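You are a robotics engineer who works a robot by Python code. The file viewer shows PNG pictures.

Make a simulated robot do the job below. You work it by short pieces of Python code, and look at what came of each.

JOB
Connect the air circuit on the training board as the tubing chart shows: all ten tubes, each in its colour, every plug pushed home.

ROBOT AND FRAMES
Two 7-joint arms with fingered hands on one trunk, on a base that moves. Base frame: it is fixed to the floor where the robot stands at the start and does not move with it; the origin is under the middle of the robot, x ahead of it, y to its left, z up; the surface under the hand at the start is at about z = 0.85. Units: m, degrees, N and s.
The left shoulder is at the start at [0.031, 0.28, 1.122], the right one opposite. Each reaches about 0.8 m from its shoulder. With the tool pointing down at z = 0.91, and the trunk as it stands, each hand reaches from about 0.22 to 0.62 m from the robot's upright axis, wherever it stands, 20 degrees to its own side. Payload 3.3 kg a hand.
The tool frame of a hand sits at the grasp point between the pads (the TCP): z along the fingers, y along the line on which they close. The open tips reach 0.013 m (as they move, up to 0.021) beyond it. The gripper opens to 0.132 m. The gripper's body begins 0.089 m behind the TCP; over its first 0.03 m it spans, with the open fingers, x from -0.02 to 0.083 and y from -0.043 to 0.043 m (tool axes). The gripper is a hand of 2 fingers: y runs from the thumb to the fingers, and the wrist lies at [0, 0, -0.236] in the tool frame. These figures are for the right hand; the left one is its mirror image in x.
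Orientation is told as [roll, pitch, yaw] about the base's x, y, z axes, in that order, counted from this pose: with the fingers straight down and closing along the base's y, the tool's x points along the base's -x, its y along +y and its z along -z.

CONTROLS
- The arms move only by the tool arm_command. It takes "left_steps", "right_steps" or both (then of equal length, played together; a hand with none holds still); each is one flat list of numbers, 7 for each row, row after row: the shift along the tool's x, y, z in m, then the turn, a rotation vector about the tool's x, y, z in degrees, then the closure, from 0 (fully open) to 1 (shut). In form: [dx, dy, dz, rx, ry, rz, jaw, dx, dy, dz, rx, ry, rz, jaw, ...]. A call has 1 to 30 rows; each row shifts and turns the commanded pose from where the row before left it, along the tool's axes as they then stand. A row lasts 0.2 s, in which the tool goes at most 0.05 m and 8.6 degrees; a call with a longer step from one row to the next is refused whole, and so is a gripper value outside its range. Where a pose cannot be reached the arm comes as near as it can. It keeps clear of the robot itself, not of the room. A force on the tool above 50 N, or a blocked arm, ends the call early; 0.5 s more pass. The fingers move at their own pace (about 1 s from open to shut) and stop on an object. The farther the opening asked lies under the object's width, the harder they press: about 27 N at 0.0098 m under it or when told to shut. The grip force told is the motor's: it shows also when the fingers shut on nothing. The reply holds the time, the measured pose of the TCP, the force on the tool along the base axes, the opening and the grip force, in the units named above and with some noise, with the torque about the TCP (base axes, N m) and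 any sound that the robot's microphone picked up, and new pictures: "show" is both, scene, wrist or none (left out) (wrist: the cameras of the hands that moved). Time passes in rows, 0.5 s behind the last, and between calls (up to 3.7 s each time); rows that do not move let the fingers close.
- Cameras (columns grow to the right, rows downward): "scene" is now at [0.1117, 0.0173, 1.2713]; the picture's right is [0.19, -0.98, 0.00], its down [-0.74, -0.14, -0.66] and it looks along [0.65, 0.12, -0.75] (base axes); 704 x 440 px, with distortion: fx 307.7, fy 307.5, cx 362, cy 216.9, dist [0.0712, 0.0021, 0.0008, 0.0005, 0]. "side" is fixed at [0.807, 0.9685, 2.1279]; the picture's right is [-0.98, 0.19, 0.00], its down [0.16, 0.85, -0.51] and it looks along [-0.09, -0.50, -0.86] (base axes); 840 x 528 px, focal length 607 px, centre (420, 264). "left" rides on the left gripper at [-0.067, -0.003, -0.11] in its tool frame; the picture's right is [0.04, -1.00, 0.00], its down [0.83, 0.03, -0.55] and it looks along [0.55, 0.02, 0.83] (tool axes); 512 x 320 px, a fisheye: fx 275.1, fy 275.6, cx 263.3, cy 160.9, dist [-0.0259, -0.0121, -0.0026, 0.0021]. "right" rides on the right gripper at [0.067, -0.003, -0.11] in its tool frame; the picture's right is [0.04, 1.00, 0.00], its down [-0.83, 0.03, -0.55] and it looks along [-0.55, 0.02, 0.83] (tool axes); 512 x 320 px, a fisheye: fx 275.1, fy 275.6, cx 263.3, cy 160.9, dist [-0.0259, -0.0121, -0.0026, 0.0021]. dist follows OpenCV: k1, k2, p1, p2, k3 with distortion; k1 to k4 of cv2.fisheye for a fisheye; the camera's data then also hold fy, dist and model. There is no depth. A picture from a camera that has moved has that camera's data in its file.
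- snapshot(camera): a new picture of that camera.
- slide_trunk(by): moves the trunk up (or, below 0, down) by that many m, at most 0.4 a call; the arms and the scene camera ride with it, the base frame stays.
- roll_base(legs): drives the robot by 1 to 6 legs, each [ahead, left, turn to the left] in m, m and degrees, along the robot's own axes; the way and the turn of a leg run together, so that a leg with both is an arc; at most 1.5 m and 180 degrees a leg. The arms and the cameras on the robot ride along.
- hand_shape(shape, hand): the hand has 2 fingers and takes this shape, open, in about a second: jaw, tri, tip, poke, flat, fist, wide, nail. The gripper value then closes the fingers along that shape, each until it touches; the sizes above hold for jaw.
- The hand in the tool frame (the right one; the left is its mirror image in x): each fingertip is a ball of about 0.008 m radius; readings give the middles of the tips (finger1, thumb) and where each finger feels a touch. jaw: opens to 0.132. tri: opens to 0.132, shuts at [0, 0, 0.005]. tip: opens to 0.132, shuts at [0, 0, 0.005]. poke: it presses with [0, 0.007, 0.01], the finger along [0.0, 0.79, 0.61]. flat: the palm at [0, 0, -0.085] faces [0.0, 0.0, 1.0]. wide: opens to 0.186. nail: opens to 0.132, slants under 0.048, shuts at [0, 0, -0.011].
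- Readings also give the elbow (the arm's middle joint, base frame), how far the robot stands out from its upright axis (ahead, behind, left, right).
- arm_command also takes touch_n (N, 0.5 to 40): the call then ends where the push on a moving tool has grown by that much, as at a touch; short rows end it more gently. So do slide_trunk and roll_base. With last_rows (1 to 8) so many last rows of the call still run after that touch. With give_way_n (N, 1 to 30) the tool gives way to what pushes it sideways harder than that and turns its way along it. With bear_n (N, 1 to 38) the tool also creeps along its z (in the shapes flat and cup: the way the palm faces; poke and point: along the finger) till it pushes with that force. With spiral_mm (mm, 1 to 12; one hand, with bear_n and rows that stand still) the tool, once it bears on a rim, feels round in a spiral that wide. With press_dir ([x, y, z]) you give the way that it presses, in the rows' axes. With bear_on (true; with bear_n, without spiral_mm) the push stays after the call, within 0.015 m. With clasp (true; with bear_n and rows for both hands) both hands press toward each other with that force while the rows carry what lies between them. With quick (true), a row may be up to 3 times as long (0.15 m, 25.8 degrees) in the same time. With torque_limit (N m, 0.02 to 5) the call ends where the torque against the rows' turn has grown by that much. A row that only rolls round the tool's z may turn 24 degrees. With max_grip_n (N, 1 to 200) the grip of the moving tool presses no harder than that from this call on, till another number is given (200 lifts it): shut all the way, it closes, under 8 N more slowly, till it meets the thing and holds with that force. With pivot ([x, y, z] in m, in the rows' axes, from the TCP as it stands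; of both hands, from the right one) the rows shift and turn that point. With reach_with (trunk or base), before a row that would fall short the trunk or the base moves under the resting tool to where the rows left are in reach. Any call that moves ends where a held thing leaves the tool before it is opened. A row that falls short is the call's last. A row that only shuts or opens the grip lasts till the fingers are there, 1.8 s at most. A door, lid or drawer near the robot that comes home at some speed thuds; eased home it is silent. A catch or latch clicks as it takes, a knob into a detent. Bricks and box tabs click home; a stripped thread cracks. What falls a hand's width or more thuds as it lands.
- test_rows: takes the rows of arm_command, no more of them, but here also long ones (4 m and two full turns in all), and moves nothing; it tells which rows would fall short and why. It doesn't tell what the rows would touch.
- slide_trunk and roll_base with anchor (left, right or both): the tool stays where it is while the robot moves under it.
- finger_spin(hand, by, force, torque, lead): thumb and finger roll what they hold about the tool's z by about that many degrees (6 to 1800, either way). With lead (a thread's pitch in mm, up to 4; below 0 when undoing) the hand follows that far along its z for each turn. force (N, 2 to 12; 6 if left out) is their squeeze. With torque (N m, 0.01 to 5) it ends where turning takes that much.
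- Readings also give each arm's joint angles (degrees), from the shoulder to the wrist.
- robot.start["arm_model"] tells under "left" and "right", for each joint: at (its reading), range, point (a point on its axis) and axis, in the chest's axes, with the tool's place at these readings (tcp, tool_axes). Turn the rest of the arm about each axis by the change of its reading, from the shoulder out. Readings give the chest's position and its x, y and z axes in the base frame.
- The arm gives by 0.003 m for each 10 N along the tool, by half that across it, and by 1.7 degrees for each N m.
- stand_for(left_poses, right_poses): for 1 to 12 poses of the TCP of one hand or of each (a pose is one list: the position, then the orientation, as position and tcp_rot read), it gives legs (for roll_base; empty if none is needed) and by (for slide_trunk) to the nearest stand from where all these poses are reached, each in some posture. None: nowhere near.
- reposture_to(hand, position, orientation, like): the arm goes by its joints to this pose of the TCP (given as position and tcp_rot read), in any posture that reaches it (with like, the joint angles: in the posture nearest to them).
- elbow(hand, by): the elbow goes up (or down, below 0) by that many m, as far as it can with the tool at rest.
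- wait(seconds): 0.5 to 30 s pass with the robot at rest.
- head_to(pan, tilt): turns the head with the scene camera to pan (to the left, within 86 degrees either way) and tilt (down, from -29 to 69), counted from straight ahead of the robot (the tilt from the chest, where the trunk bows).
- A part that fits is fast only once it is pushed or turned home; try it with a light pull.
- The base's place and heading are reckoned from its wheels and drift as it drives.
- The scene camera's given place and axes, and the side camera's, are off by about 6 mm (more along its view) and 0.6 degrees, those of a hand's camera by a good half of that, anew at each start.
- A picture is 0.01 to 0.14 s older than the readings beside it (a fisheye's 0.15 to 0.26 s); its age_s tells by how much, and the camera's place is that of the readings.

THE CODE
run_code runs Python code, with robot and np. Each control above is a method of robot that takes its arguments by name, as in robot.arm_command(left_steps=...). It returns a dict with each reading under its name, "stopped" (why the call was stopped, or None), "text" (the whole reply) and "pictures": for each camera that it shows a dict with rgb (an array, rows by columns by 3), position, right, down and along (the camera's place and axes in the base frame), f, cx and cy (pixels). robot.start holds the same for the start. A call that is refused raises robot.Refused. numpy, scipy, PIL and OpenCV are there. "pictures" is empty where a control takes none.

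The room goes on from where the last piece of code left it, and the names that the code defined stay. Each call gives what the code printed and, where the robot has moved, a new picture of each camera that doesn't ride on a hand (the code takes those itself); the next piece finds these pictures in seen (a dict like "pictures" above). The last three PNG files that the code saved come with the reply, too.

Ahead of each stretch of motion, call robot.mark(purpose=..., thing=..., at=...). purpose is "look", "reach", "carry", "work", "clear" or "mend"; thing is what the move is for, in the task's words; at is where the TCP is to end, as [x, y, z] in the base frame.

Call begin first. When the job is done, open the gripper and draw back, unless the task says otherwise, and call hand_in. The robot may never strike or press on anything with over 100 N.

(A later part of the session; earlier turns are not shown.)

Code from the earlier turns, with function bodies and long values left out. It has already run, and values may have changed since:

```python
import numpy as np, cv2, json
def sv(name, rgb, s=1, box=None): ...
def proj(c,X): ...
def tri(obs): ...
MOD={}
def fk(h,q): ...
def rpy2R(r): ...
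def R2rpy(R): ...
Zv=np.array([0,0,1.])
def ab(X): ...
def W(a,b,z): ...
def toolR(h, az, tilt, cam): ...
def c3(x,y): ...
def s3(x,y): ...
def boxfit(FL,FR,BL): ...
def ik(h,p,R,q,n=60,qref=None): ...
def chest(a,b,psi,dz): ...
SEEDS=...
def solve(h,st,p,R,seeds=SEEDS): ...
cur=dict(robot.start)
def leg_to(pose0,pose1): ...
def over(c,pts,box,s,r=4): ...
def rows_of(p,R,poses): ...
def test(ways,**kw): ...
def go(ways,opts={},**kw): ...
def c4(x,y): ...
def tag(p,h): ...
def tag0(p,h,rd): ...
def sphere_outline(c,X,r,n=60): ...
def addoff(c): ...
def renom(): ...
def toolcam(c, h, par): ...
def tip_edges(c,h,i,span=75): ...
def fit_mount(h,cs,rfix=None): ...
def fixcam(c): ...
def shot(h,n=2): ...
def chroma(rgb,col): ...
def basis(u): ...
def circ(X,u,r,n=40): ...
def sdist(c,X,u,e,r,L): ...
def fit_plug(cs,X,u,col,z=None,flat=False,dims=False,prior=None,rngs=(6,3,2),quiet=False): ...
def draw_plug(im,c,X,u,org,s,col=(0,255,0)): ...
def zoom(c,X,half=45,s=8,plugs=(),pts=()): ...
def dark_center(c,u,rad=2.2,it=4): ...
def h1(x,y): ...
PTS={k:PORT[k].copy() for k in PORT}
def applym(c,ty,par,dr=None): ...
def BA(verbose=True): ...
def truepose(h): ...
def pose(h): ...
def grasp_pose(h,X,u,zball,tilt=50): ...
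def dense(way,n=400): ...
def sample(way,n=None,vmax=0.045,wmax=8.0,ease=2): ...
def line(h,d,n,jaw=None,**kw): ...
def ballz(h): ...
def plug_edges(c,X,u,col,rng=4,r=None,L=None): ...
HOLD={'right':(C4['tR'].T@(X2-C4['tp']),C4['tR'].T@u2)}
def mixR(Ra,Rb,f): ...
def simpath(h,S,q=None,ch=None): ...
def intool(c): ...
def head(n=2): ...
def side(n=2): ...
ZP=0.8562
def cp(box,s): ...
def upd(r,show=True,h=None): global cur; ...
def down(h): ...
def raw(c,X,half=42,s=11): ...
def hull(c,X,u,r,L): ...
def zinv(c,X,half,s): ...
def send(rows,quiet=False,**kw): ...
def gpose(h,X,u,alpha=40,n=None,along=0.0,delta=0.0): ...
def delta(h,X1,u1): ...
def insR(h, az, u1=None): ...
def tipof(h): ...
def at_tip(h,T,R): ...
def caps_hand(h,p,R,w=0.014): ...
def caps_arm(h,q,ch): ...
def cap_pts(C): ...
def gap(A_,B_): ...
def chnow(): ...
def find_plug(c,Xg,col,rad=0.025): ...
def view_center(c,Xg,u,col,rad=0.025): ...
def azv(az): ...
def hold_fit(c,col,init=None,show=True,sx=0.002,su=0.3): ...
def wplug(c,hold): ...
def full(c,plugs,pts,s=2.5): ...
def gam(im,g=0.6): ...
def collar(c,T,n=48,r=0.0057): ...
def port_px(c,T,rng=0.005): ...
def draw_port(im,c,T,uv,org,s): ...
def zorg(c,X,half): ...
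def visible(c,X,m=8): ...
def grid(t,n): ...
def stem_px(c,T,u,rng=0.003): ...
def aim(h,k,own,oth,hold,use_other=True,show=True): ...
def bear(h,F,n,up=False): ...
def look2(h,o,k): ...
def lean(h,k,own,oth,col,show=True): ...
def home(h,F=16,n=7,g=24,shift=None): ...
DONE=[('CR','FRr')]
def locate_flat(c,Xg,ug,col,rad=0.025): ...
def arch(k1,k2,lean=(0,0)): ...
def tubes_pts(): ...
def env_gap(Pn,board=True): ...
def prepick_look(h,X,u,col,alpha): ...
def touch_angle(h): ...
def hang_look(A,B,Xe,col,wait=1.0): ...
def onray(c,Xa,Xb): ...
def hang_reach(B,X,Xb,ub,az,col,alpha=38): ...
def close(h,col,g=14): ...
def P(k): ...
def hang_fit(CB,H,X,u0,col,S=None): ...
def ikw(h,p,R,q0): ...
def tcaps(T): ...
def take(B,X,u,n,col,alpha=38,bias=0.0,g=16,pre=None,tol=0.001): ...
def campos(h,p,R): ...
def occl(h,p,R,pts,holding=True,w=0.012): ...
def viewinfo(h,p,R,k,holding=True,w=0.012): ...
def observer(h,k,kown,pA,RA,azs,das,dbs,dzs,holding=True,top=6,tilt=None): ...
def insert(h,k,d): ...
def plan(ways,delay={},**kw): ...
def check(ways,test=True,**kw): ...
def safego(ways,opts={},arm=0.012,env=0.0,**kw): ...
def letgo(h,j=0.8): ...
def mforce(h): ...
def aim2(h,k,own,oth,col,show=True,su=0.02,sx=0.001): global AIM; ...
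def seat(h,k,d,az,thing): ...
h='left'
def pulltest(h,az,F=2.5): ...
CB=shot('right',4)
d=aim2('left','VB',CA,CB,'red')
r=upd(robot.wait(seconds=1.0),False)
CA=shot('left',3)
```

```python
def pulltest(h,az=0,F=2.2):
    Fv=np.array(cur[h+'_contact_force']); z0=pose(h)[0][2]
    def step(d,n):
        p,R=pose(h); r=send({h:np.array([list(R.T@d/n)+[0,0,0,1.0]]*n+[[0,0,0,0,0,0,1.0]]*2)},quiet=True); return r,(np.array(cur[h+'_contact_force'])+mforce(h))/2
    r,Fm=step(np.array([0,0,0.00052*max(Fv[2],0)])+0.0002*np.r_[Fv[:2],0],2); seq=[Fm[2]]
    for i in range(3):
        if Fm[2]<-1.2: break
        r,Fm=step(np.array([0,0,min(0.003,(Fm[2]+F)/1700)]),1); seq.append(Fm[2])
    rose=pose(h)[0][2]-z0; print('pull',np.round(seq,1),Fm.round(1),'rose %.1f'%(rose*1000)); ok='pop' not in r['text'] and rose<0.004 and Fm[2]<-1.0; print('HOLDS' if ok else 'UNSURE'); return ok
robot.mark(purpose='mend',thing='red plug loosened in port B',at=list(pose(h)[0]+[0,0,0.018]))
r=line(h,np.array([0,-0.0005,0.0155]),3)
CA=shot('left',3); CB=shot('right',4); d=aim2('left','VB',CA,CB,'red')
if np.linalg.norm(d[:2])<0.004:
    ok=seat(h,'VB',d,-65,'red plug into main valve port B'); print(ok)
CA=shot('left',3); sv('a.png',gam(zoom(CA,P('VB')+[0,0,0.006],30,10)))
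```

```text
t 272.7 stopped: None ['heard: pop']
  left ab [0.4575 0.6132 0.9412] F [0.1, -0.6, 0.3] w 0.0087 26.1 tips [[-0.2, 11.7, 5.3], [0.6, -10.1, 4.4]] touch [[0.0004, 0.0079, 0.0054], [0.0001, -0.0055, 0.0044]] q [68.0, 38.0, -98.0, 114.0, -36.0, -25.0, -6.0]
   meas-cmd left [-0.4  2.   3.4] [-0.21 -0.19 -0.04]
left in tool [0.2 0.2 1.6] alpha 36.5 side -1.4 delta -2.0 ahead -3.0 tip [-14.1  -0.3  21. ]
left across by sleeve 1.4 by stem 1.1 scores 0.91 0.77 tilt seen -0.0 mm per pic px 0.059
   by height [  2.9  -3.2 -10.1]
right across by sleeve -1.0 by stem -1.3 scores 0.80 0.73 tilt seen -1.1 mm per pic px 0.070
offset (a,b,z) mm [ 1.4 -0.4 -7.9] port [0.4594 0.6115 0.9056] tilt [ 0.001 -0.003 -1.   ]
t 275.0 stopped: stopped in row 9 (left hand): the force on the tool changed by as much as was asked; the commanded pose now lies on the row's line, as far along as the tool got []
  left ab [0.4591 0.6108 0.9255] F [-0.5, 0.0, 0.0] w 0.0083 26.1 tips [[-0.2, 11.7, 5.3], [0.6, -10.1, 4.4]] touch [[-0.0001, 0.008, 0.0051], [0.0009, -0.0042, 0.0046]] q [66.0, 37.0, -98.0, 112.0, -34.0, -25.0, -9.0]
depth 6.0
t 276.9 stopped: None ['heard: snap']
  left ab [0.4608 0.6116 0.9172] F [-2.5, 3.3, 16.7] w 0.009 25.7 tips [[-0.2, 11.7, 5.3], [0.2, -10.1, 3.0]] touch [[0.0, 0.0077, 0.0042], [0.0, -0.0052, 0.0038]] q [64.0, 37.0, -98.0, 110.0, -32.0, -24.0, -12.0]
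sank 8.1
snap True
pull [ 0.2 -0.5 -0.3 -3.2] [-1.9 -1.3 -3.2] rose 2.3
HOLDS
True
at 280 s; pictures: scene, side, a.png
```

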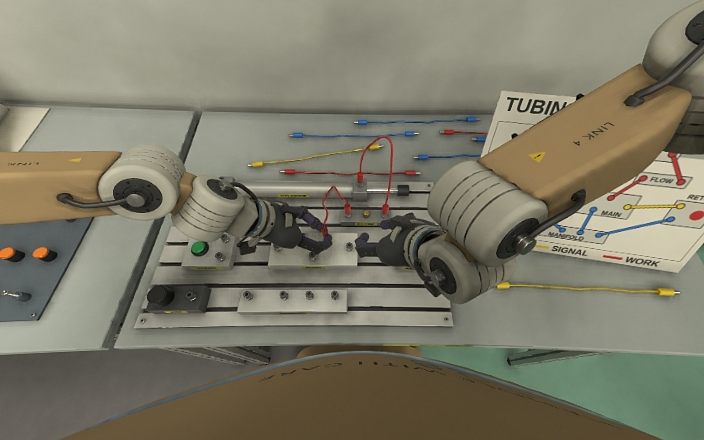

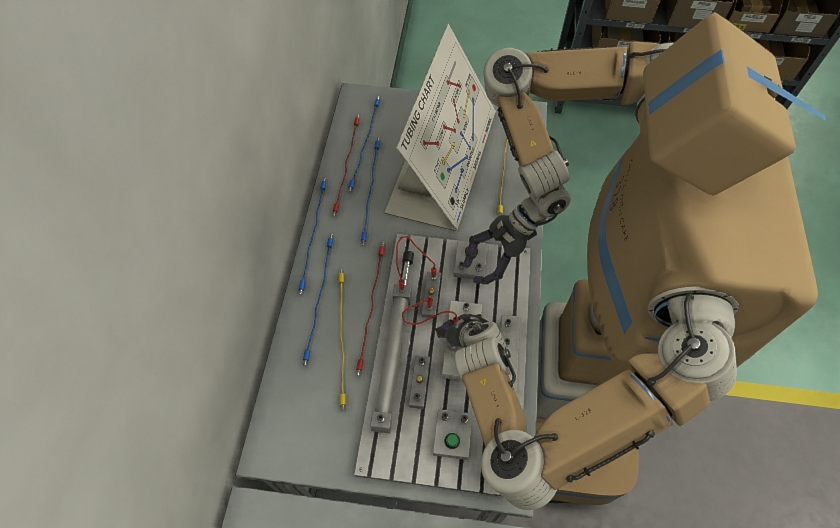

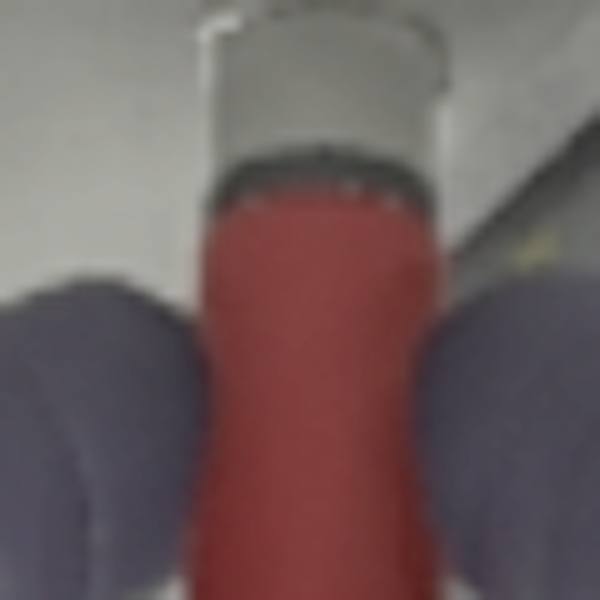

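```python
DONE.append(('FRl','VB'))
H=head(3); S=side(3)
def locate_tube(name,col,cams,rad=0.02):
    l,r_=PTS[name+'l'],PTS[name+'r']; out={}
    for e,u0 in(('l',l-r_),('r',r_-l)):
        u0=u0/np.linalg.norm(u0); res=[]
        for c in cams:
            try: res.append(locate_flat(c,PTS[name+e],u0,col,rad))
            except Exception as ex: print('no',ex)
        out[e]=res
    return out
T=locate_tube('Y1','yellow',[H,S])
sv('a.png',np.hstack([zoom(c,T[e][i][0],20,8,[T[e][i]]) for e in'lr' for i,c in enumerate((H,S))]))
for e in 'lr':
    X,u=T[e][0]; pg,Rg=gpose('right',X,u,21,delta=0.0025)
    for dz in(0.2,0.15,0.1):
        print(e,dz,[(round(m),q.round().tolist()) for m,q in solve('right',(0.095,0.537,0,dz),pg,Rg)[:2]])
    print({k:round(v,3) for k,v in env_gap(cap_pts(caps_hand('right',pg,Rg,0.021))).items()})
```

```text
plug [0.3786 0.2572 0.8562] dir [-0.065  0.998  0.   ] r,L 0.0062 0.0242 n 26 rms px 0.48
plug [0.3778 0.2567 0.8562] dir [-0.054  0.999  0.   ] r,L 0.0062 0.0242 n 23 rms px 0.5
plug [ 0.3759 -0.0387  0.8562] dir [-0.015 -1.    -0.   ] r,L 0.0062 0.0242 n 44 rms px 0.19
numpy/_core/fromnumeric.py:3860: RuntimeWarning: Mean of empty slice.
  return _methods._mean(a, axis=axis, dtype=dtype,
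numpy/_core/_methods.py:144: RuntimeWarning: invalid value encountered in scalar divide
  ret = ret.dtype.type(ret / rcount)
plug [ 0.4022 -0.0724  0.8562] dir [ 0.019 -1.     0.   ] r,L 0.0062 0.0242 n 0 rms px nan
l 0.2 [(43, [46.0, 50.0, -93.0, 53.0, -41.0, 68.0, 89.0]), (37, [45.0, 49.0, -91.0, 50.0, -47.0, 68.0, 84.0])]
l 0.15 [(39, [46.0, 60.0, -85.0, 70.0, -45.0, 61.0, 93.0]), (34, [44.0, 59.0, -81.0, 68.0, -50.0, 60.0, 89.0])]
l 0.1 [(39, [47.0, 68.0, -81.0, 83.0, -45.0, 57.0, 101.0]), (33, [43.0, 67.0, -73.0, 82.0, -51.0, 56.0, 97.0])]
{'chart': 0.014, 'table': -0.002, 'wall': 0.43, 'parts': 0.096, 'tubes': 0.242}
r 0.2 [(10, [13.0, -13.0, 25.0, 71.0, 68.0, -1.0, 98.0]), (9, [14.0, -14.0, 28.0, 72.0, 66.0, 1.0, 97.0])]
r 0.15 [(8, [11.0, -15.0, 24.0, 87.0, 70.0, -5.0, 85.0]), (8, [11.0, -15.0, 24.0, 87.0, 70.0, -5.0, 85.0])]
r 0.1 [(6, [12.0, -17.0, 23.0, 100.0, 72.0, -7.0, 72.0]), (6, [12.0, -17.0, 23.0, 100.0, 72.0, -7.0, 72.0])]
{'chart': -0.009, 'table': -0.002, 'wall': 0.438, 'parts': 0.152, 'tubes': 0.284}
at 280 s; pictures: a.png
```

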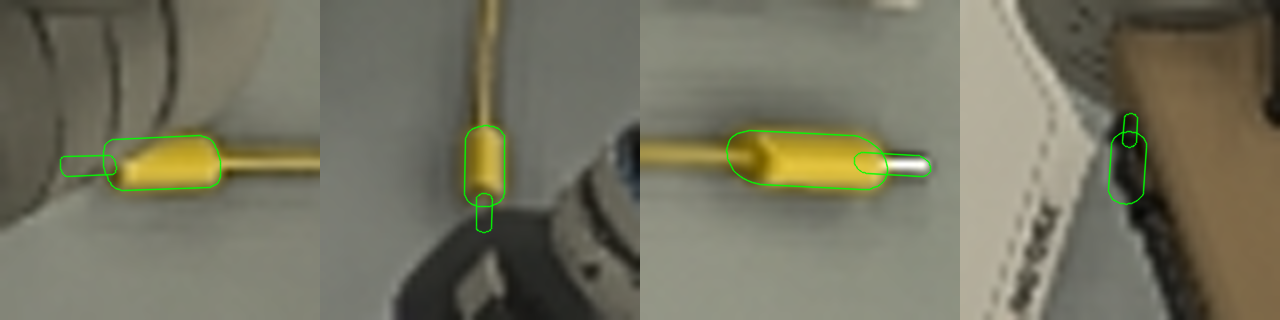

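```python
def jway(h,p1,R1,q1=None,fr=(0.25,0.5,0.75),ch=None,q0=None):
    ch=ch or chnow(); c,Rc=ch; q0=np.array(cur[h+'_joint angles']) if q0 is None else q0; out=[]
    for f in fr:
        o=fk(h,q0+(q1-q0)*f); out.append((c+Rc@o[0],Rc@o[1]))
    return out
XY=W(0.378,0.257,ZP); uY=W(0.02,1,0); uY/=np.linalg.norm(uY); pg,Rg=gpose('right',XY,uY,21,delta=0.0025); pre=pg+[0,0,0.035]
q1=solve('right',(0.095,0.537,0,0.2),pre,Rg)[0][1]; JW=jway('right',pre,Rg,q1)
for p,R in JW: print(ab(p),ab(R[:,2]).round(2),ab(R[:,0]).round(2))
pL,RL=pose('left'); RLs=toolR('left',-65-18,32,'low'); pLs=W(0.40,0.55,1.02)
```

```text
[0.3917 0.4654 0.8987] [ 0.12  0.27 -0.96] [-0.99  0.01 -0.12]
[0.3594 0.4375 0.8713] [-0.23  0.48 -0.84] [-0.79  0.41  0.45]
[0.3716 0.377  0.8798] [-0.23  0.78 -0.58] [-0.34  0.49  0.8 ]
at 280 s; pictures: none, as the robot has not moved
```

```python
robot.mark(purpose='clear',thing='red plug at main valve port B',at=list(pLs))
letgo('left'); pL,RL=pose('left')
WAY={'left':[(pL-0.03*azv(-65)+[0,0,0.015],RL,0.8),(W(0.41,0.65,1.0),RL,0.8),(W(0.385,0.58,1.02),RLs,0.8)],
     'right':[(W(0.405,0.45,0.985),JW[0][1],0.8),(W(0.375,0.37,0.97),JW[1][1],0.8),(W(0.372,0.29,0.94),JW[2][1],0.8),(pre,Rg,0.8)]}
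robot.mark(purpose='reach',thing='plug of the near yellow tube',at=list(pre))
r=safego(WAY,vmax=0.04,env=-0.002)
if r:
    XY,uY2,pg,Rg=prepick_look('right',XY,uY,'yellow',21)
```

```text
left q [ 83.  26. -95. 134. -62. -31.  34.] ikerr 0.0 {'chart': (0.276, 0), 'table': (0.057, 0), 'wall': (0.371, 0), 'parts': (0.004, 0), 'tubes': (0.0, 0)}
right q [ 37.  60. -83.  69. -35.  60.  99.] ikerr 0.0 {'chart': (0.033, 21), 'table': (0.033, 21), 'wall': (0.399, 13), 'parts': (0.064, 5), 'tubes': (0.067, 0)}
arm-arm 0.047 at 0 of 22 end 0.311
   ['every row is in reach']
t 286.7 stopped: None []
  left ab [0.3847 0.5799 1.0211] F [0.6, -0.7, 0.1] w 0.0271 0.0 tips [[-0.3, 21.5, 5.4], [-0.1, -20.7, 4.1]] touch None q [86.0, 25.0, -97.0, 135.0, -61.0, -31.0, 36.0]
  right ab [0.3796 0.2554 0.8967] F [0.1, -0.2, -0.1] w 0.0263 0.1 tips [[0.3, 20.5, 5.0], [-0.7, -21.7, 5.4]] touch None q [40.0, 62.0, -90.0, 73.0, -25.0, 59.0, 106.0]
   meas-cmd left [ 2.3  1.1 -7.1] [0.67 0.03 0.1 ]
   meas-cmd right [-2.   0.3  6.5] [-0.52 -0.49 -0.25]
  err left [0.  0.  0.8] 0.24
  err right [0.9 2.7 2.9] 0.34
plug [0.3783 0.2575 0.8562] dir [-0.062  0.998  0.   ] r,L 0.0062 0.0242 n 102 rms px 0.21
right q [ 44.  49. -98.  53. -31.  70.  97.] ikerr 0.0 {'chart': (0.014, 2), 'table': (-0.002, 2), 'wall': (0.43, 2), 'parts': (0.095, 2), 'tubes': (0.24, 0)}
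arm-arm 0.312 at 0 of 3 end 0.327
   ['every row is in reach']
at 287 s; pictures: scene, side, a.png
```

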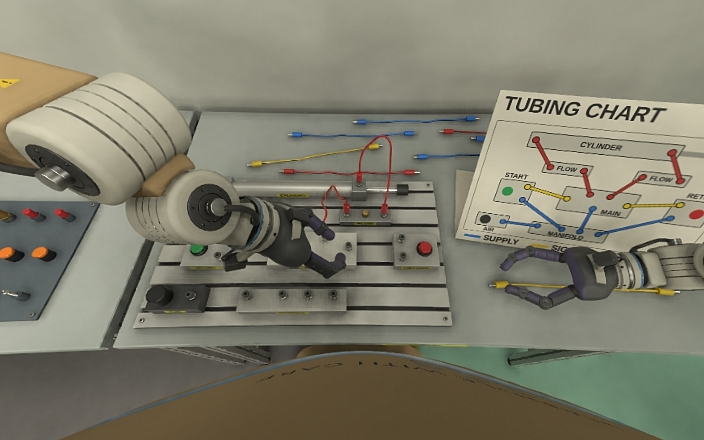

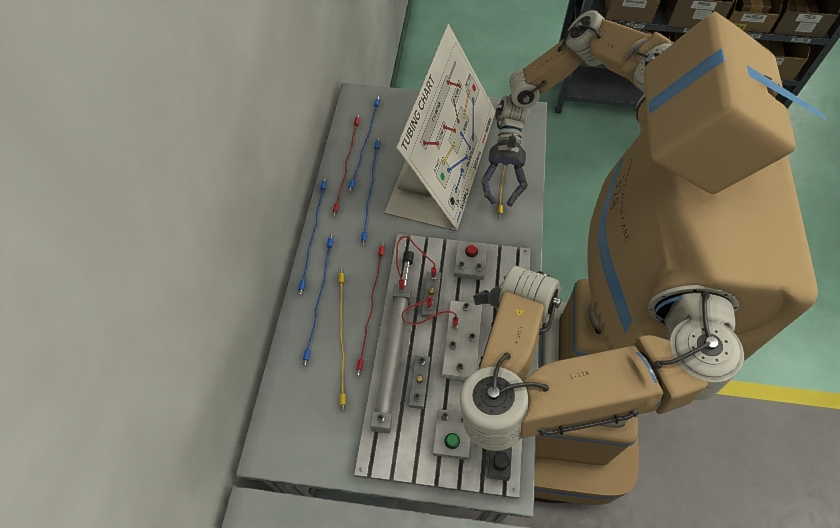

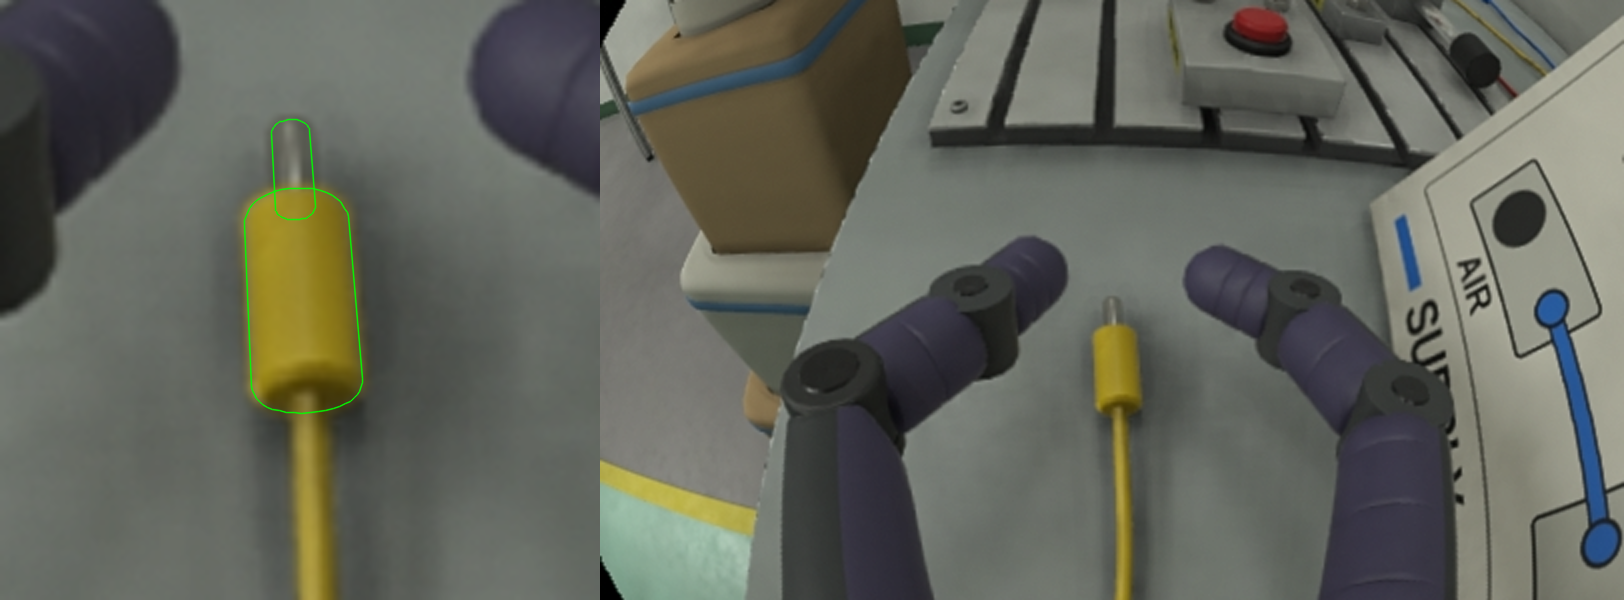

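```python
def pick(h,X,u,col,alpha=21,thing='',j=0.8,g=15):
    pg,Rg=gpose(h,X,u,alpha,delta=0.0025); robot.mark(purpose='reach',thing=thing,at=list(pg))
    go({h:[(pg+[0,0,0.003],Rg,j)]},vmax=0.015)
    r=send({h:np.array([[0,0,0,0,0,0,j]]*5)},bear_n=5,press_dir=down(h))
    r=send({h:np.array([[0,0,0,0,0,0,1.0]]*5)},bear_n=4,press_dir=down(h),max_grip_n=g)
    s=1 if h=='right' else -1; al=np.radians(alpha); u1=np.array([s*np.sin(al),0,np.cos(al)]); nt=np.array([-s*np.cos(al),0,np.sin(al)])
    HOLD[h]=(np.array([0,-0.0005,0.0052])+0.002*nt,u1); C=shot(h); X1,u1,tc=hold_fit(C,col,su=0.02,sx=0.004); HOLD[h]=(X1,u1); print(touch_angle(h))
    return zoom(tc,X1,45,5,[(X1,u1)],C['tips'])
uG=W(-0.01,1,0); uG/=np.linalg.norm(uG)
im=pick('right',XY,uG,'yellow',21,'plug of the near yellow tube'); sv('a.png',im)
```

```text
t 288.1 stopped: None []
  right ab [0.3794 0.2518 0.8629] F [0.0, 0.0, 1.0] w 0.0263 0.1 tips [[0.3, 20.5, 5.0], [-0.7, -21.7, 5.4]] touch None q [40.0, 54.0, -94.0, 59.0, -25.0, 66.0, 102.0]
   meas-cmd right [-1.2 -0.3  4.6] [-0.41 -0.62 -0.45]
  err right [ 0.4 -0.4 -1.8] 0.26
t 289.3 stopped: None []
  right ab [0.3792 0.2532 0.8597] F [-0.2, -0.7, 5.7] w 0.0264 0.0 tips [[0.3, 20.5, 5.0], [0.5, -21.1, 5.2]] touch [None, [-0.0055, -0.0234, 0.0141]] q [40.0, 53.0, -95.0, 58.0, -25.0, 67.0, 102.0]
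t 290.8 stopped: None []
  right ab [0.3789 0.2536 0.8597] F [-0.9, 1.9, 2.8] w 0.0103 14.9 tips [[-0.4, 11.1, 4.6], [-0.1, -11.5, 3.9]] touch [[-0.0007, 0.0062, 0.0031], [-0.0005, -0.0083, 0.006]] q [40.0, 53.0, -95.0, 58.0, -25.0, 66.0, 102.0]
right in tool [-1.1 -0.6  3.3] alpha 20.5 side -1.1 delta 0.4 ahead -2.2 tip [ 7.3 -1.  25.8]
n-offset 0.4 mm, tips 22.6 apart
at 291 s; pictures: scene, side, a.png
```

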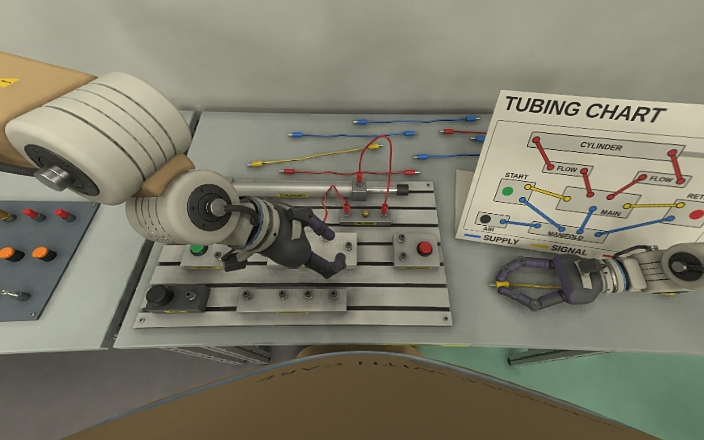

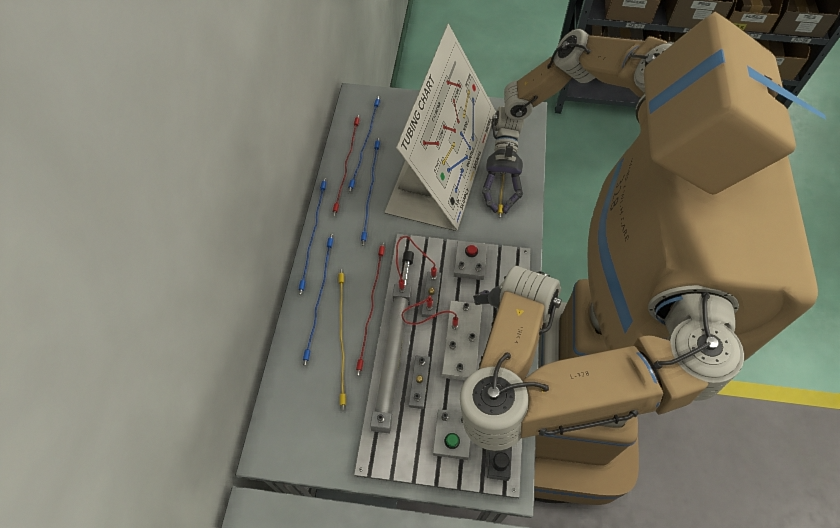

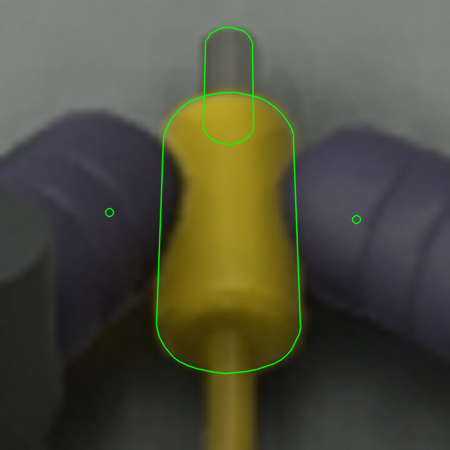

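```python
p,R=pose('right'); pT=W(0.425,0.48,1.255)
WAY={'right':[(p+[0,0,0.05],R,1),(W(0.385,0.28,1.08),R,1),(W(0.40,0.37,1.21),R,1),(pT,R,1)],'left':[(W(0.39,0.54,1.0),pose('left')[1],0.8)]}
robot.mark(purpose='carry',thing='near yellow tube',at=list(pT))
r=safego(WAY,vmax=0.04,env=-0.003,delay={'left':8})
def hang_see(A,B,Xe,col,wait=1.0,u0=None,rad=0.05):
    if wait: upd(robot.wait(seconds=wait),False)
    u0=-Zv if u0 is None else u0
    CA=shot(A); hA=hold_fit(CA,col,su=0.05); HOLD[A]=hA[:2]; print(touch_angle(A),'squeeze',cur[A+'_finger_force']); CB=shot(B); H=head(2)
    X0=find_plug(CB,Xe,col,rad); X1,u1=fit_plug([CB],X0,u0,col,prior=lambda x,v:(v-u0)/0.2,quiet=True)
    try:
        Xh0=find_plug(H,X1,col,0.02); X0,e=tri([(CB,proj(CB,X1)[0]),(H,proj(H,Xh0)[0])])
        X1,u1,Xh,uh,Xt,ut=hang_fit(CB,H,X0,u1,col)
    except Exception as ex: print('head fit failed',ex); Xh,uh,Xt,ut=X1,u1,X1,u1
    sv('a.png',np.hstack([zoom(hA[2],hA[0],60,3,[hA[:2]]),zoom(CB,X1,45,4,[(X1,u1)]),zoom(H,Xt,30,6,[(Xh,uh)])])); return X1,u1,Xt,ut
if r: X1,u1,Xt,ut=hang_see('right','left',W(0.425,0.44,1.0),'yellow')
```

```text
left q [ 83.  17. -99. 126. -58. -33.  33.] ikerr 0.0 {'chart': (0.249, 11), 'table': (0.135, 11), 'wall': (0.431, 11), 'parts': (0.084, 11), 'tubes': (0.026, 10)}
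right q [ 61.  43. -34. 123. -62.  19. 172.] ikerr 0.0 {'chart': (0.029, 0), 'table': (0.01, 0), 'wall': (0.395, 14), 'parts': (0.097, 0), 'tubes': (0.224, 14)}
arm-arm 0.129 at 14 of 15 end 0.129
   ['every row is in reach']
t 294.9 stopped: None []
  left ab [0.391  0.5386 0.9997] F [-0.3, -0.1, 0.7] w 0.0271 0.0 tips [[-0.3, 21.5, 5.4], [-0.1, -20.7, 4.1]] touch None q [82.0, 17.0, -98.0, 126.0, -60.0, -33.0, 34.0]
  right ab [0.4232 0.4803 1.2513] F [-1.0, 0.6, -0.3] w 0.0092 6.9 tips [[-0.5, 12.5, 5.7], [-0.1, -11.5, 3.9]] touch [[-0.001, 0.0066, 0.0057], [-0.0019, -0.0066, 0.0052]] q [63.0, 46.0, -38.0, 125.0, -58.0, 20.0, 173.0]
   meas-cmd right [ 0.8 -0.5 -3.7] [-0.26  0.21  0.09]
   meas-cmd left [ 0.9  0.3 -6.2] [0.65 0.16 0.1 ]
  err right [ 0.8 -0.5 -3.6] 0.35
  err left [ 1.3 -1.3  0.6] 0.15
right in tool [-2.4  0.1  5. ] alpha 26.4 side -2.1 delta 2.0 ahead -1.2 tip [ 8.4 -0.8 26.6]
n-offset 0.7 mm, tips 24.0 apart squeeze 6.3
own [0.4293 0.3994 0.9866] [ 0.0658 -0.2755 -0.9591] head [0.429  0.4009 0.9869] [ 0.0456 -0.0628 -0.997 ] planes [-0.0182 -0.0321 -0.9993] angle between planes 45.0
tri [0.4288 0.4009 0.9871] [array([0.1, 0. ]), array([0., 0.])]
at 298 s; pictures: scene, side, a.png
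```

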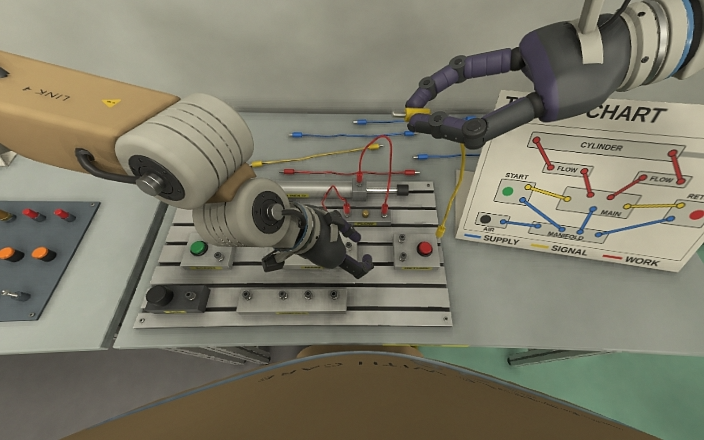

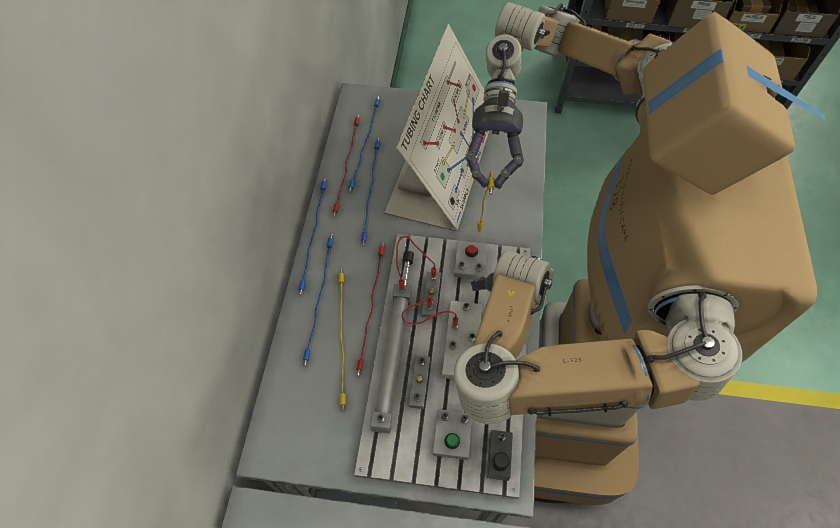

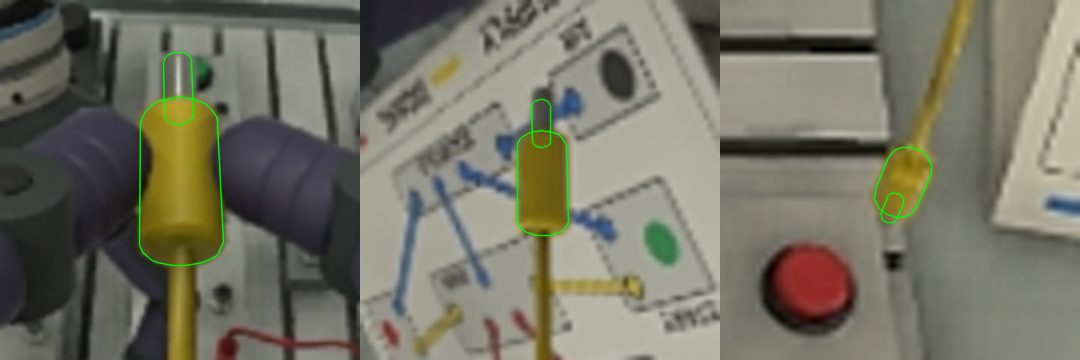

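```python
uh_=W(0.02,-0.06,-1); uh_/=np.linalg.norm(uh_); XH=Xt.copy()
for az in(-60,-70):
    pg,Rg=gpose('left',XH,uh_,30,n=azv(az)); check({'left':[(pg,Rg,0.8)]})
HOLD['left']=(np.array([0,0,0.0045]),np.array([-0.5,0,0.866]))
for az in(35,50):
    RA=insR('right',az); pA=at_tip('right',P('VR')+[0,0,0.010],RA); sA=solve('right',(0.095,0.537,0,0.2),pA,RA); print('A',az,[(round(m),q.round().tolist()) for m,q in sA[:2]],{k:round(v,3) for k,v in env_gap(cap_pts(caps_hand('right',pA-[0,0,0.022],RA,0.021))).items()})
    o=observer('left','VR','VR',pA,RA,(-45,-60),(-0.07,-0.05,-0.03),(0.09,0.11,0.13),(0.05,0.07,0.09),top=4)
for az in(-50,-60,-70):
    RB=insR('left',az); pB=at_tip('left',P('Rf')+[0,0,-0.012],RB); print('B',az,[(round(m),q.round().tolist()) for m,q in solve('left',(0.095,0.537,0,0.2),pB,RB)[:1]],{k:round(v,3) for k,v in env_gap(cap_pts(caps_hand('left',pB,RB,0.021))).items()}); check({'left':[(pB,RB,1)]})
```

```text
left q [ 79.  -7. -96.  94. -56. -31.  30.] ikerr 0.0 {'chart': (0.12, 5), 'table': (0.126, 5), 'wall': (0.405, 5), 'parts': (0.079, 5), 'tubes': (0.03, 0)}
arm-arm 0.007 at 5 of 6 end 0.007
   ['every row is in reach']
left q [ 78.  -5. -95.  92. -53. -25.  16.] ikerr 0.0 {'chart': (0.117, 5), 'table': (0.126, 5), 'wall': (0.397, 5), 'parts': (0.079, 5), 'tubes': (0.03, 0)}
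arm-arm 0.01 at 5 of 6 end 0.01
   ['every row is in reach']
A 35 [(17, [85.0, -4.0, -107.0, 104.0, -67.0, -37.0, 74.0]), (17, [84.0, -4.0, -107.0, 104.0, -67.0, -37.0, 74.0])] {'chart': 0.179, 'table': 0.053, 'wall': 0.421, 'parts': 0.005, 'tubes': 0.027}
(-45, -0.03, 0.09, 0.09, np.float64(0.03), {'clear': 0.009, 'dist': 0.263, 'az': -58.0, 'el': -39.0, 'off': 16.0})
(-60, -0.03, 0.09, 0.09, np.float64(0.038), {'clear': 0.004, 'dist': 0.266, 'az': -66.0, 'el': -38.0, 'off': 13.0})
(-45, -0.03, 0.11, 0.09, np.float64(0.047), {'clear': 0.004, 'dist': 0.277, 'az': -61.0, 'el': -37.0, 'off': 17.0})
A 50 [(23, [80.0, 4.0, -102.0, 106.0, -61.0, -35.0, 47.0]), (22, [79.0, 5.0, -101.0, 105.0, -62.0, -35.0, 47.0])] {'chart': 0.179, 'table': 0.053, 'wall': 0.405, 'parts': 0.004, 'tubes': 0.032}
(-45, -0.03, 0.09, 0.09, np.float64(0.041), {'clear': 0.009, 'dist': 0.263, 'az': -58.0, 'el': -39.0, 'off': 16.0})
(-60, -0.03, 0.09, 0.09, np.float64(0.049), {'clear': 0.004, 'dist': 0.266, 'az': -66.0, 'el': -38.0, 'off': 13.0})
(-45, -0.03, 0.11, 0.09, np.float64(0.058), {'clear': 0.004, 'dist': 0.277, 'az': -61.0, 'el': -37.0, 'off': 17.0})
B -50 [(22, [62.0, -1.0, -87.0, 87.0, -59.0, -45.0, 17.0])] {'chart': 0.117, 'table': 0.048, 'wall': 0.381, 'parts': 0.005, 'tubes': 0.018}
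left q [ 68.  -2. -98.  87. -51. -38.  23.] ikerr 0.0 {'chart': (0.12, 5), 'table': (0.048, 5), 'wall': (0.388, 5), 'parts': (0.001, 5), 'tubes': (0.025, 5)}
arm-arm 0.06 at 5 of 6 end 0.06
   ['every row is in reach']
B -60 [(24, [65.0, 1.0, -88.0, 87.0, -55.0, -37.0, 6.0])] {'chart': 0.12, 'table': 0.048, 'wall': 0.372, 'parts': 0.005, 'tubes': 0.011}
left q [ 68.   1. -98.  86. -48. -31.  10.] ikerr 0.0 {'chart': (0.122, 5), 'table': (0.048, 5), 'wall': (0.38, 5), 'parts': (0.001, 5), 'tubes': (0.017, 5)}
arm-arm 0.073 at 5 of 6 end 0.073
   ['every row is in reach']
B -70 [(26, [65.0, 3.0, -87.0, 84.0, -54.0, -29.0, -6.0])] {'chart': 0.124, 'table': 0.048, 'wall': 0.364, 'parts': 0.003, 'tubes': 0.001}
left q [ 69.   2. -98.  84. -47. -23.  -1.] ikerr 0.0 {'chart': (0.124, 5), 'table': (0.048, 5), 'wall': (0.373, 5), 'parts': (0.001, 5), 'tubes': (0.008, 5)}
arm-arm 0.081 at 5 of 6 end 0.081
   ['every row is in reach']
at 298 s; pictures: scene, side
```

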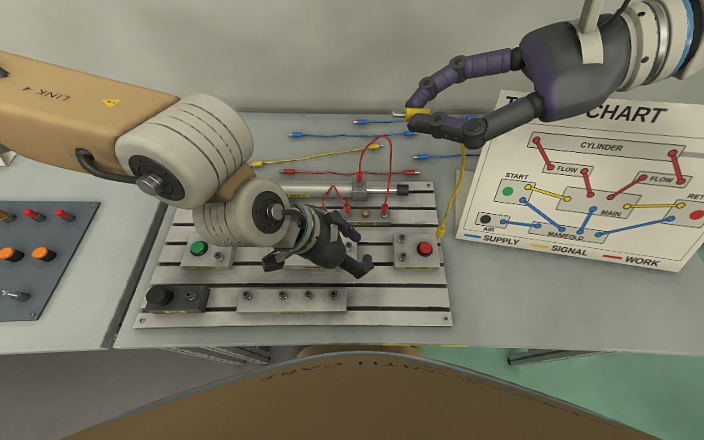

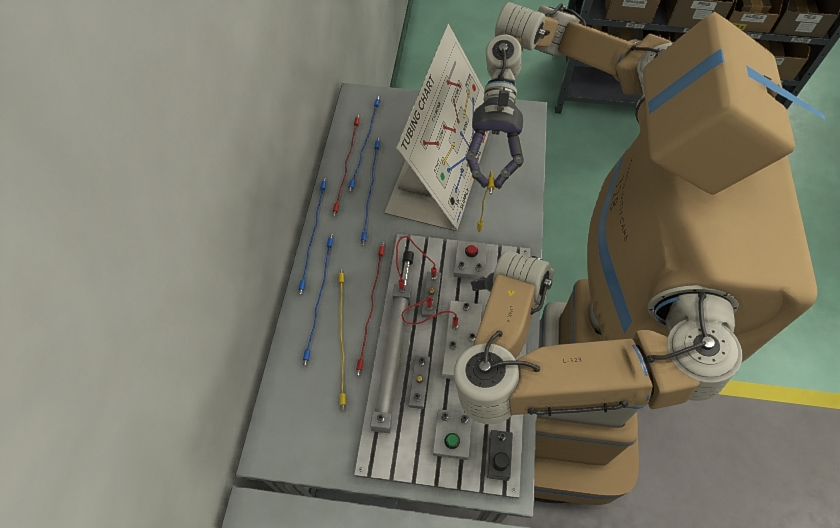

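```python
def grab(B,X,u,n,col,alpha,thing,pre=None,g=16,bias=0.0):
    pg,Rg=gpose(B,X,u,alpha,n=n); robot.mark(purpose='reach',thing=thing,at=list(pg))
    d1,d2,X1,u1,nt,tiles=take(B,X,u,n,col,alpha,pre=pre)
    dl=(d1+d2)/2 if abs(d1-d2)<0.004 else d1
    sh=nt*(dl+bias)+np.array([0,X1[1]+0.0005,0]); print('shift',(sh*1000).round(1))
    rows=[list(sh)+[0,0,0,0.8],[0,0,0,0,0,0,0.8]] if np.linalg.norm(sh)>0.0008 else []
    send({B:np.array(rows+[[0,0,0,0,0,0,1.0]]*4)},max_grip_n=g); C=shot(B); HOLD[B]=(X1-sh,u1); X1,u1,tc=hold_fit(C,col,su=0.02,sx=0.003); HOLD[B]=(X1,u1); print(touch_angle(B))
    sv('b.png',np.hstack(tiles+[zoom(tc,X1,50,4,[(X1,u1)],C['tips'])])); return cur[B+'_finger_force']>g-3
pg,Rg=gpose('left',XH,uh_,37,n=azv(-65)); res=check({'left':[(pg-0.03*azv(-65),Rg,0.8),(pg,Rg,0.8)]},test=False)
def carry(A,kA,azA,B,pB,RB,viaB,posA,thing,delay={},vmax=0.04,gapz=0.010,st=None,env=-0.004):
    RA=insR(A,azA); pA=at_tip(A,P(kA)+[0,0,gapz],RA); q0=np.array(cur[A+'_joint angles']); c,Rc=chnow()
    sol=[ik(A,Rc.T@(pA-c),Rc.T@RA,s) for s in SEEDS]; m=MOD[A]; sol=[x[0] for x in sol if x[1]<0.002 and x[2]<1]; q1=max(sol,key=lambda q:np.minimum(q-m['lo'],m['hi']-q).min()-0.05*np.abs(q-q0).max())
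    JW=jway(A,pA,RA,q1,fr=np.arange(1,len(posA)+1)/(len(posA)+0.3))
    WAY={A:[(p_,jw[1],1) for p_,jw in zip(posA,JW)]+[(pA+[0,0,0.04],RA,1),(pA,RA,1)],B:viaB+[(pB,RB,1)]}
    rows,S=plan(WAY,vmax=vmax,delay=delay); print('max plug distance',round(max(np.linalg.norm(a_[0]-b_[0]) for a_,b_ in zip(S[A],S[B])),3))
    robot.mark(purpose='carry',thing=thing,at=list(pA)); return safego(WAY,vmax=vmax,delay=delay,env=env)
if res['arm']>0.012:
    ok=grab('left',XH,uh_,azv(-65),'yellow',37,'hanging plug of the yellow tube',pre=[(pg-0.03*azv(-65),Rg,0.8)])
    HOLD['right']=hold_fit(shot('right'),'yellow',su=0.05)[:2]
    if ok:
        RB=insR('left',-50); pB=at_tip('left',P('VR')+W(-0.04,0.095,0.085),RB); print(viewinfo('left',pB,RB,'VR'))
        r=carry('right','VR',48,'left',pB,RB,[(W(0.39,0.52,1.02),mixR(pose('left')[1],RB,0.6),1)],[W(0.43,0.475,1.21),W(0.43,0.49,1.13),W(0.43,0.52,1.04)],'yellow tube, return valve to right pilot port',delay={'right':3})
        if r: CA=shot('right',3); CB=shot('left',3); d=aim2('right','VR',CA,CB,'yellow',su=0.1,sx=0.002)
```

```text
left q [ 72.   0. -94.  99. -47. -36.  14.] ikerr 0.0 {'chart': (0.119, 5), 'table': (0.126, 4), 'wall': (0.403, 5), 'parts': (0.077, 3), 'tubes': (0.031, 0)}
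arm-arm 0.043 at 5 of 6 end 0.043
t 299.7 stopped: None []
  left ab [0.4259 0.4029 0.9899] F [-0.5, 0.0, 0.1] w 0.0271 0.0 tips [[-0.3, 21.5, 5.4], [-0.1, -20.7, 4.1]] touch None q [74.0, -0.0, -97.0, 100.0, -45.0, -36.0, 16.0]
   meas-cmd left [-1.3  0.3 -8. ] [ 0.73  0.   -0.18]
  err left [-2.4 -0.2 -0.3] 0.33
left in tool [ 2.8 -1.1  6.2] alpha 37.6 side 1.1 delta 2.9 ahead -1.0 tip [-11.9  -0.6  25.3]
delta by head 2.4 [array([0.4, 0.2]), array([0. , 0.1])]
shift [ 2.1 -0.6  1.6]
t 302.4 stopped: None []
  left ab [0.4279 0.4005 0.9899] F [-0.7, 0.6, 0.4] w 0.0129 15.4 tips [[-0.1, 11.7, 4.4], [0.0, -12.7, 2.8]] touch [[0.0004, 0.0057, 0.004], [0.0005, -0.0069, 0.0033]] q [74.0, -1.0, -97.0, 99.0, -44.0, -35.0, 16.0]
   meas-cmd left [ 0.7  0.1 -9.4] [ 0.75 -0.06 -0.14]
left in tool [ 0.1 -1.2  3.1] alpha 38.0 side -0.1 delta -1.2 ahead -1.7 tip [-14.8  -1.3  22.1]
n-offset 0.4 mm, tips 24.4 apart
right in tool [-3.3  0.2  6.6] alpha 28.7 side -2.6 delta 3.5 ahead -0.4 tip [ 8.3 -0.9 27.7]
{'clear': np.float64(0.009), 'dist': np.float64(0.265), 'az': -58, 'el': -32, 'off': 16}
max plug distance 0.266
left q [ 73.  47. -93. 144. -54. -43.  27.] ikerr 0.0 {'chart': (0.131, 0), 'table': (0.129, 0), 'wall': (0.416, 0), 'parts': (0.082, 0), 'tubes': (0.042, 5)}
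right q [  79.    4. -106.  105.  -55.  -37.   49.] ikerr 0.0001 {'chart': (0.185, 19), 'table': (0.076, 24), 'wall': (0.393, 4), 'parts': (0.023, 24), 'tubes': (0.036, 24)}
arm-arm 0.033 at 22 of 25 end 0.048
   ['every row is in reach']
t 304.7 stopped: stopped in row 8 (right hand): the held thing left the tool; the commanded pose is now the measured one ['heard: thud']
  left ab [0.392  0.629  1.0167] F [-0.6, -0.1, 0.4] w 0.0129 16.0 tips [[-0.1, 11.7, 4.4], [-0.2, -12.0, 2.6]] touch [[0.0002, 0.0061, 0.004], [0.0005, -0.0075, 0.0037]] q [77.0, 38.0, -97.0, 144.0, -59.0, -47.0, 38.0]
  right ab [0.4308 0.4758 1.2219] F [-0.2, -0.5, 0.4] w 0.0001 6.3 tips [[0.5, 7.5, 5.3], [0.3, -6.2, 5.3]] touch None q [68.0, 45.0, -44.0, 124.0, -63.0, 17.0, 148.0]
  err right [ -3.4 -81.7 281. ] 122.6
  err left [ -6.5 -27.2   2.2] 1.47
right in tool [-3.5  0.2  8.6] alpha 31.0 side -11.7 delta 4.7 ahead 1.1 tip [ 8.7 -4.7 28.9]
right across by sleeve 1.8 by stem 2.3 scores 0.07 0.52 tilt seen 33.7 mm per pic px 0.058
   by height [  11.2   57.4 -308.7]
left across by sleeve 46.6 by stem 48.5 scores 0.75 0.40 tilt seen 12.2 mm per pic px 0.088
offset (a,b,z) mm [  12.4   62.6 -323.8] port [0.4365 0.5666 0.8899] tilt [-0.394  0.915 -0.089]
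at 305 s; pictures: scene, side, b.png, a.png
```

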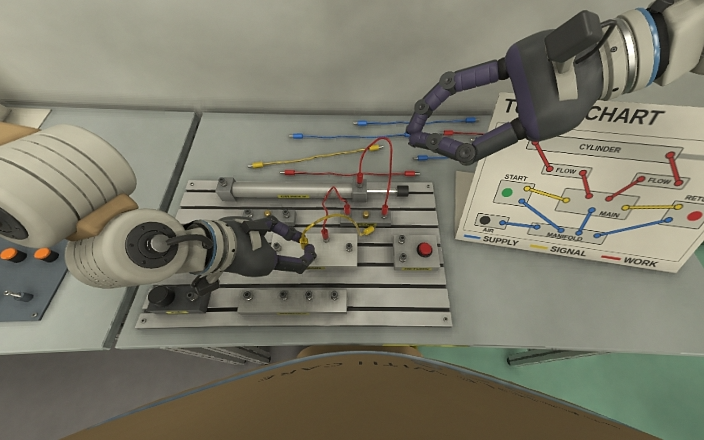

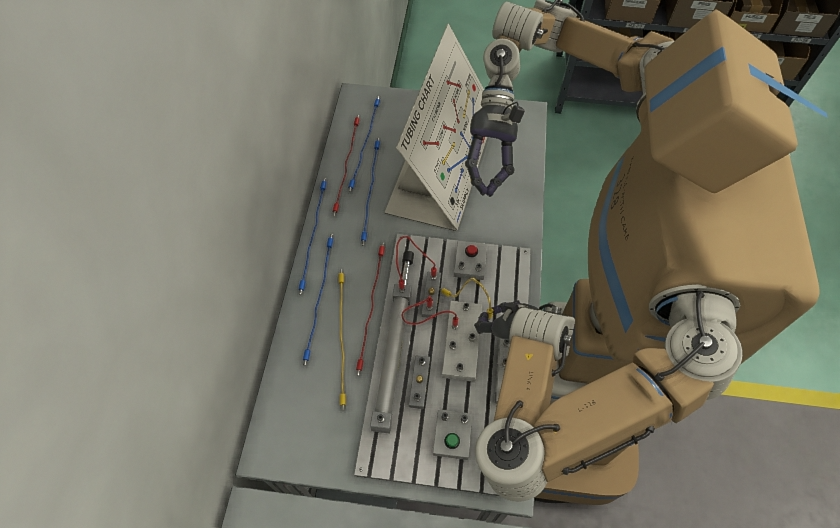

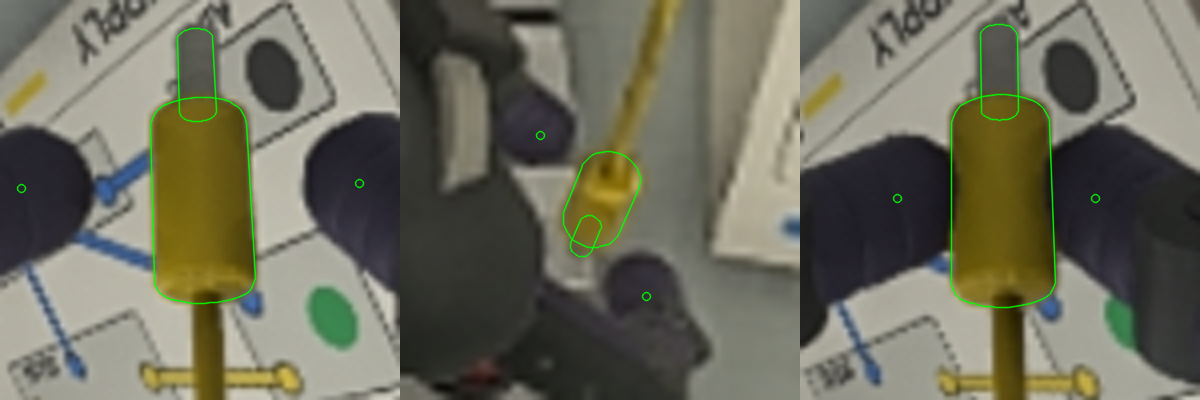

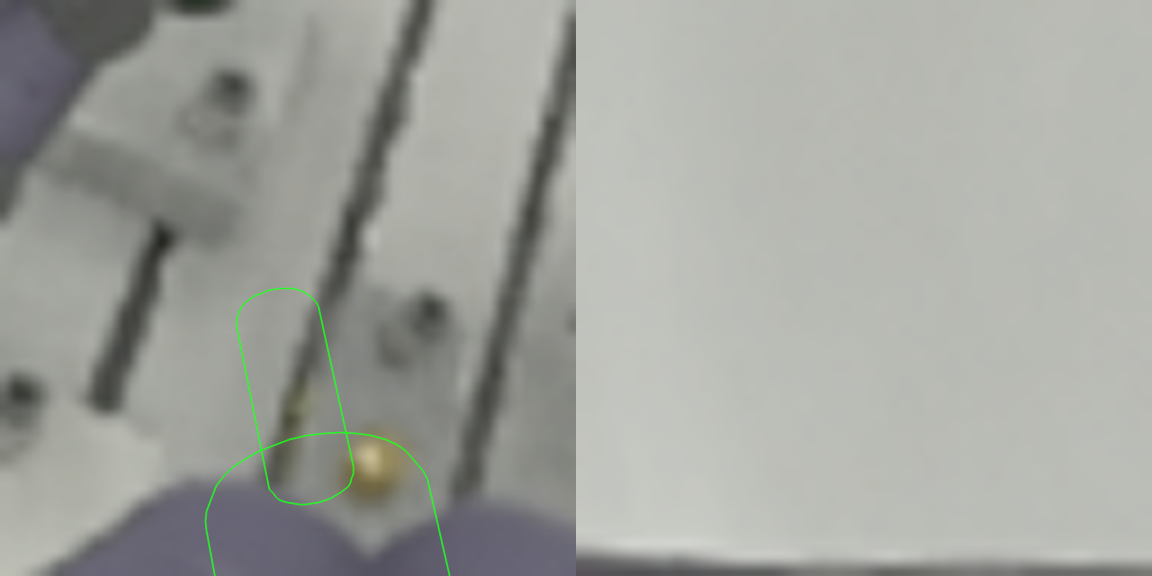

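```python
CB=shot('left'); HOLD['left']=hold_fit(CB,'yellow',su=0.03)[:2]; H=head(2); S=side(2)
sv('a.png',np.hstack([zoom(H,W(0.47,0.55,0.92),70,4),zoom(S,W(0.47,0.55,0.92),70,4),cv2.resize(gam(CB['rgb']),None,fx=1.75,fy=1.75)]))
def qfor(h,p,R,q0=None):
    c,Rc=chnow(); q0=np.array(cur[h+'_joint angles']) if q0 is None else q0; m=MOD[h]
    sol=[ik(h,Rc.T@(p-c),Rc.T@R,s) for s in list(SEEDS)+[q0]]; sol=[x[0] for x in sol if x[1]<0.002 and x[2]<1]
    return max(sol,key=lambda q:np.minimum(q-m['lo'],m['hi']-q).min()-0.05*np.abs(q-q0).max())
Rp=toolR('right',45-18,35,'low'); pp=W(0.405,0.485,1.03); JW=jway('right',pp,Rp,qfor('right',pp,Rp),fr=(0.35,0.7))
pL,RL=pose('left'); RL2=toolR('left',-55-18,25,'low')
WAY={'right':[(W(0.41,0.44,1.16),JW[0][1],0.8),(W(0.39,0.44,1.08),JW[1][1],0.8),(pp,Rp,0.8)],'left':[(W(0.41,0.615,1.12),mixR(RL,RL2,0.4),1),(W(0.42,0.60,1.265),RL2,1)]}
res=check(WAY,test=False,vmax=0.035)
```

```text
left in tool [-0.4 -1.3  2.2] alpha 39.0 side 0.3 delta -2.2 ahead -2.1 tip [-15.5  -1.2  20.9]
left q [135.  26. -91. 122. -63.  25.  55.] ikerr 0.0007 {'chart': (0.33, 0), 'table': (0.157, 0), 'wall': (0.422, 17), 'parts': (0.105, 0), 'tubes': (0.054, 0)}
right q [  94.   14. -106.  137.  -66.  -43.   72.] ikerr 0.0 {'chart': (0.168, 14), 'table': (0.165, 17), 'wall': (0.387, 0), 'parts': (0.116, 17), 'tubes': (0.102, 17)}
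arm-arm 0.098 at 10 of 18 end 0.139
at 305 s; pictures: none, as the robot has not moved
```

```python
sv('a.png',np.hstack([zoom(H,W(0.47,0.55,0.92),60,4),zoom(S,W(0.47,0.55,0.92),60,4),cv2.resize(gam(CB['rgb']),None,fx=1.5,fy=1.5)]))
```

```text
at 305 s; pictures: a.png
```

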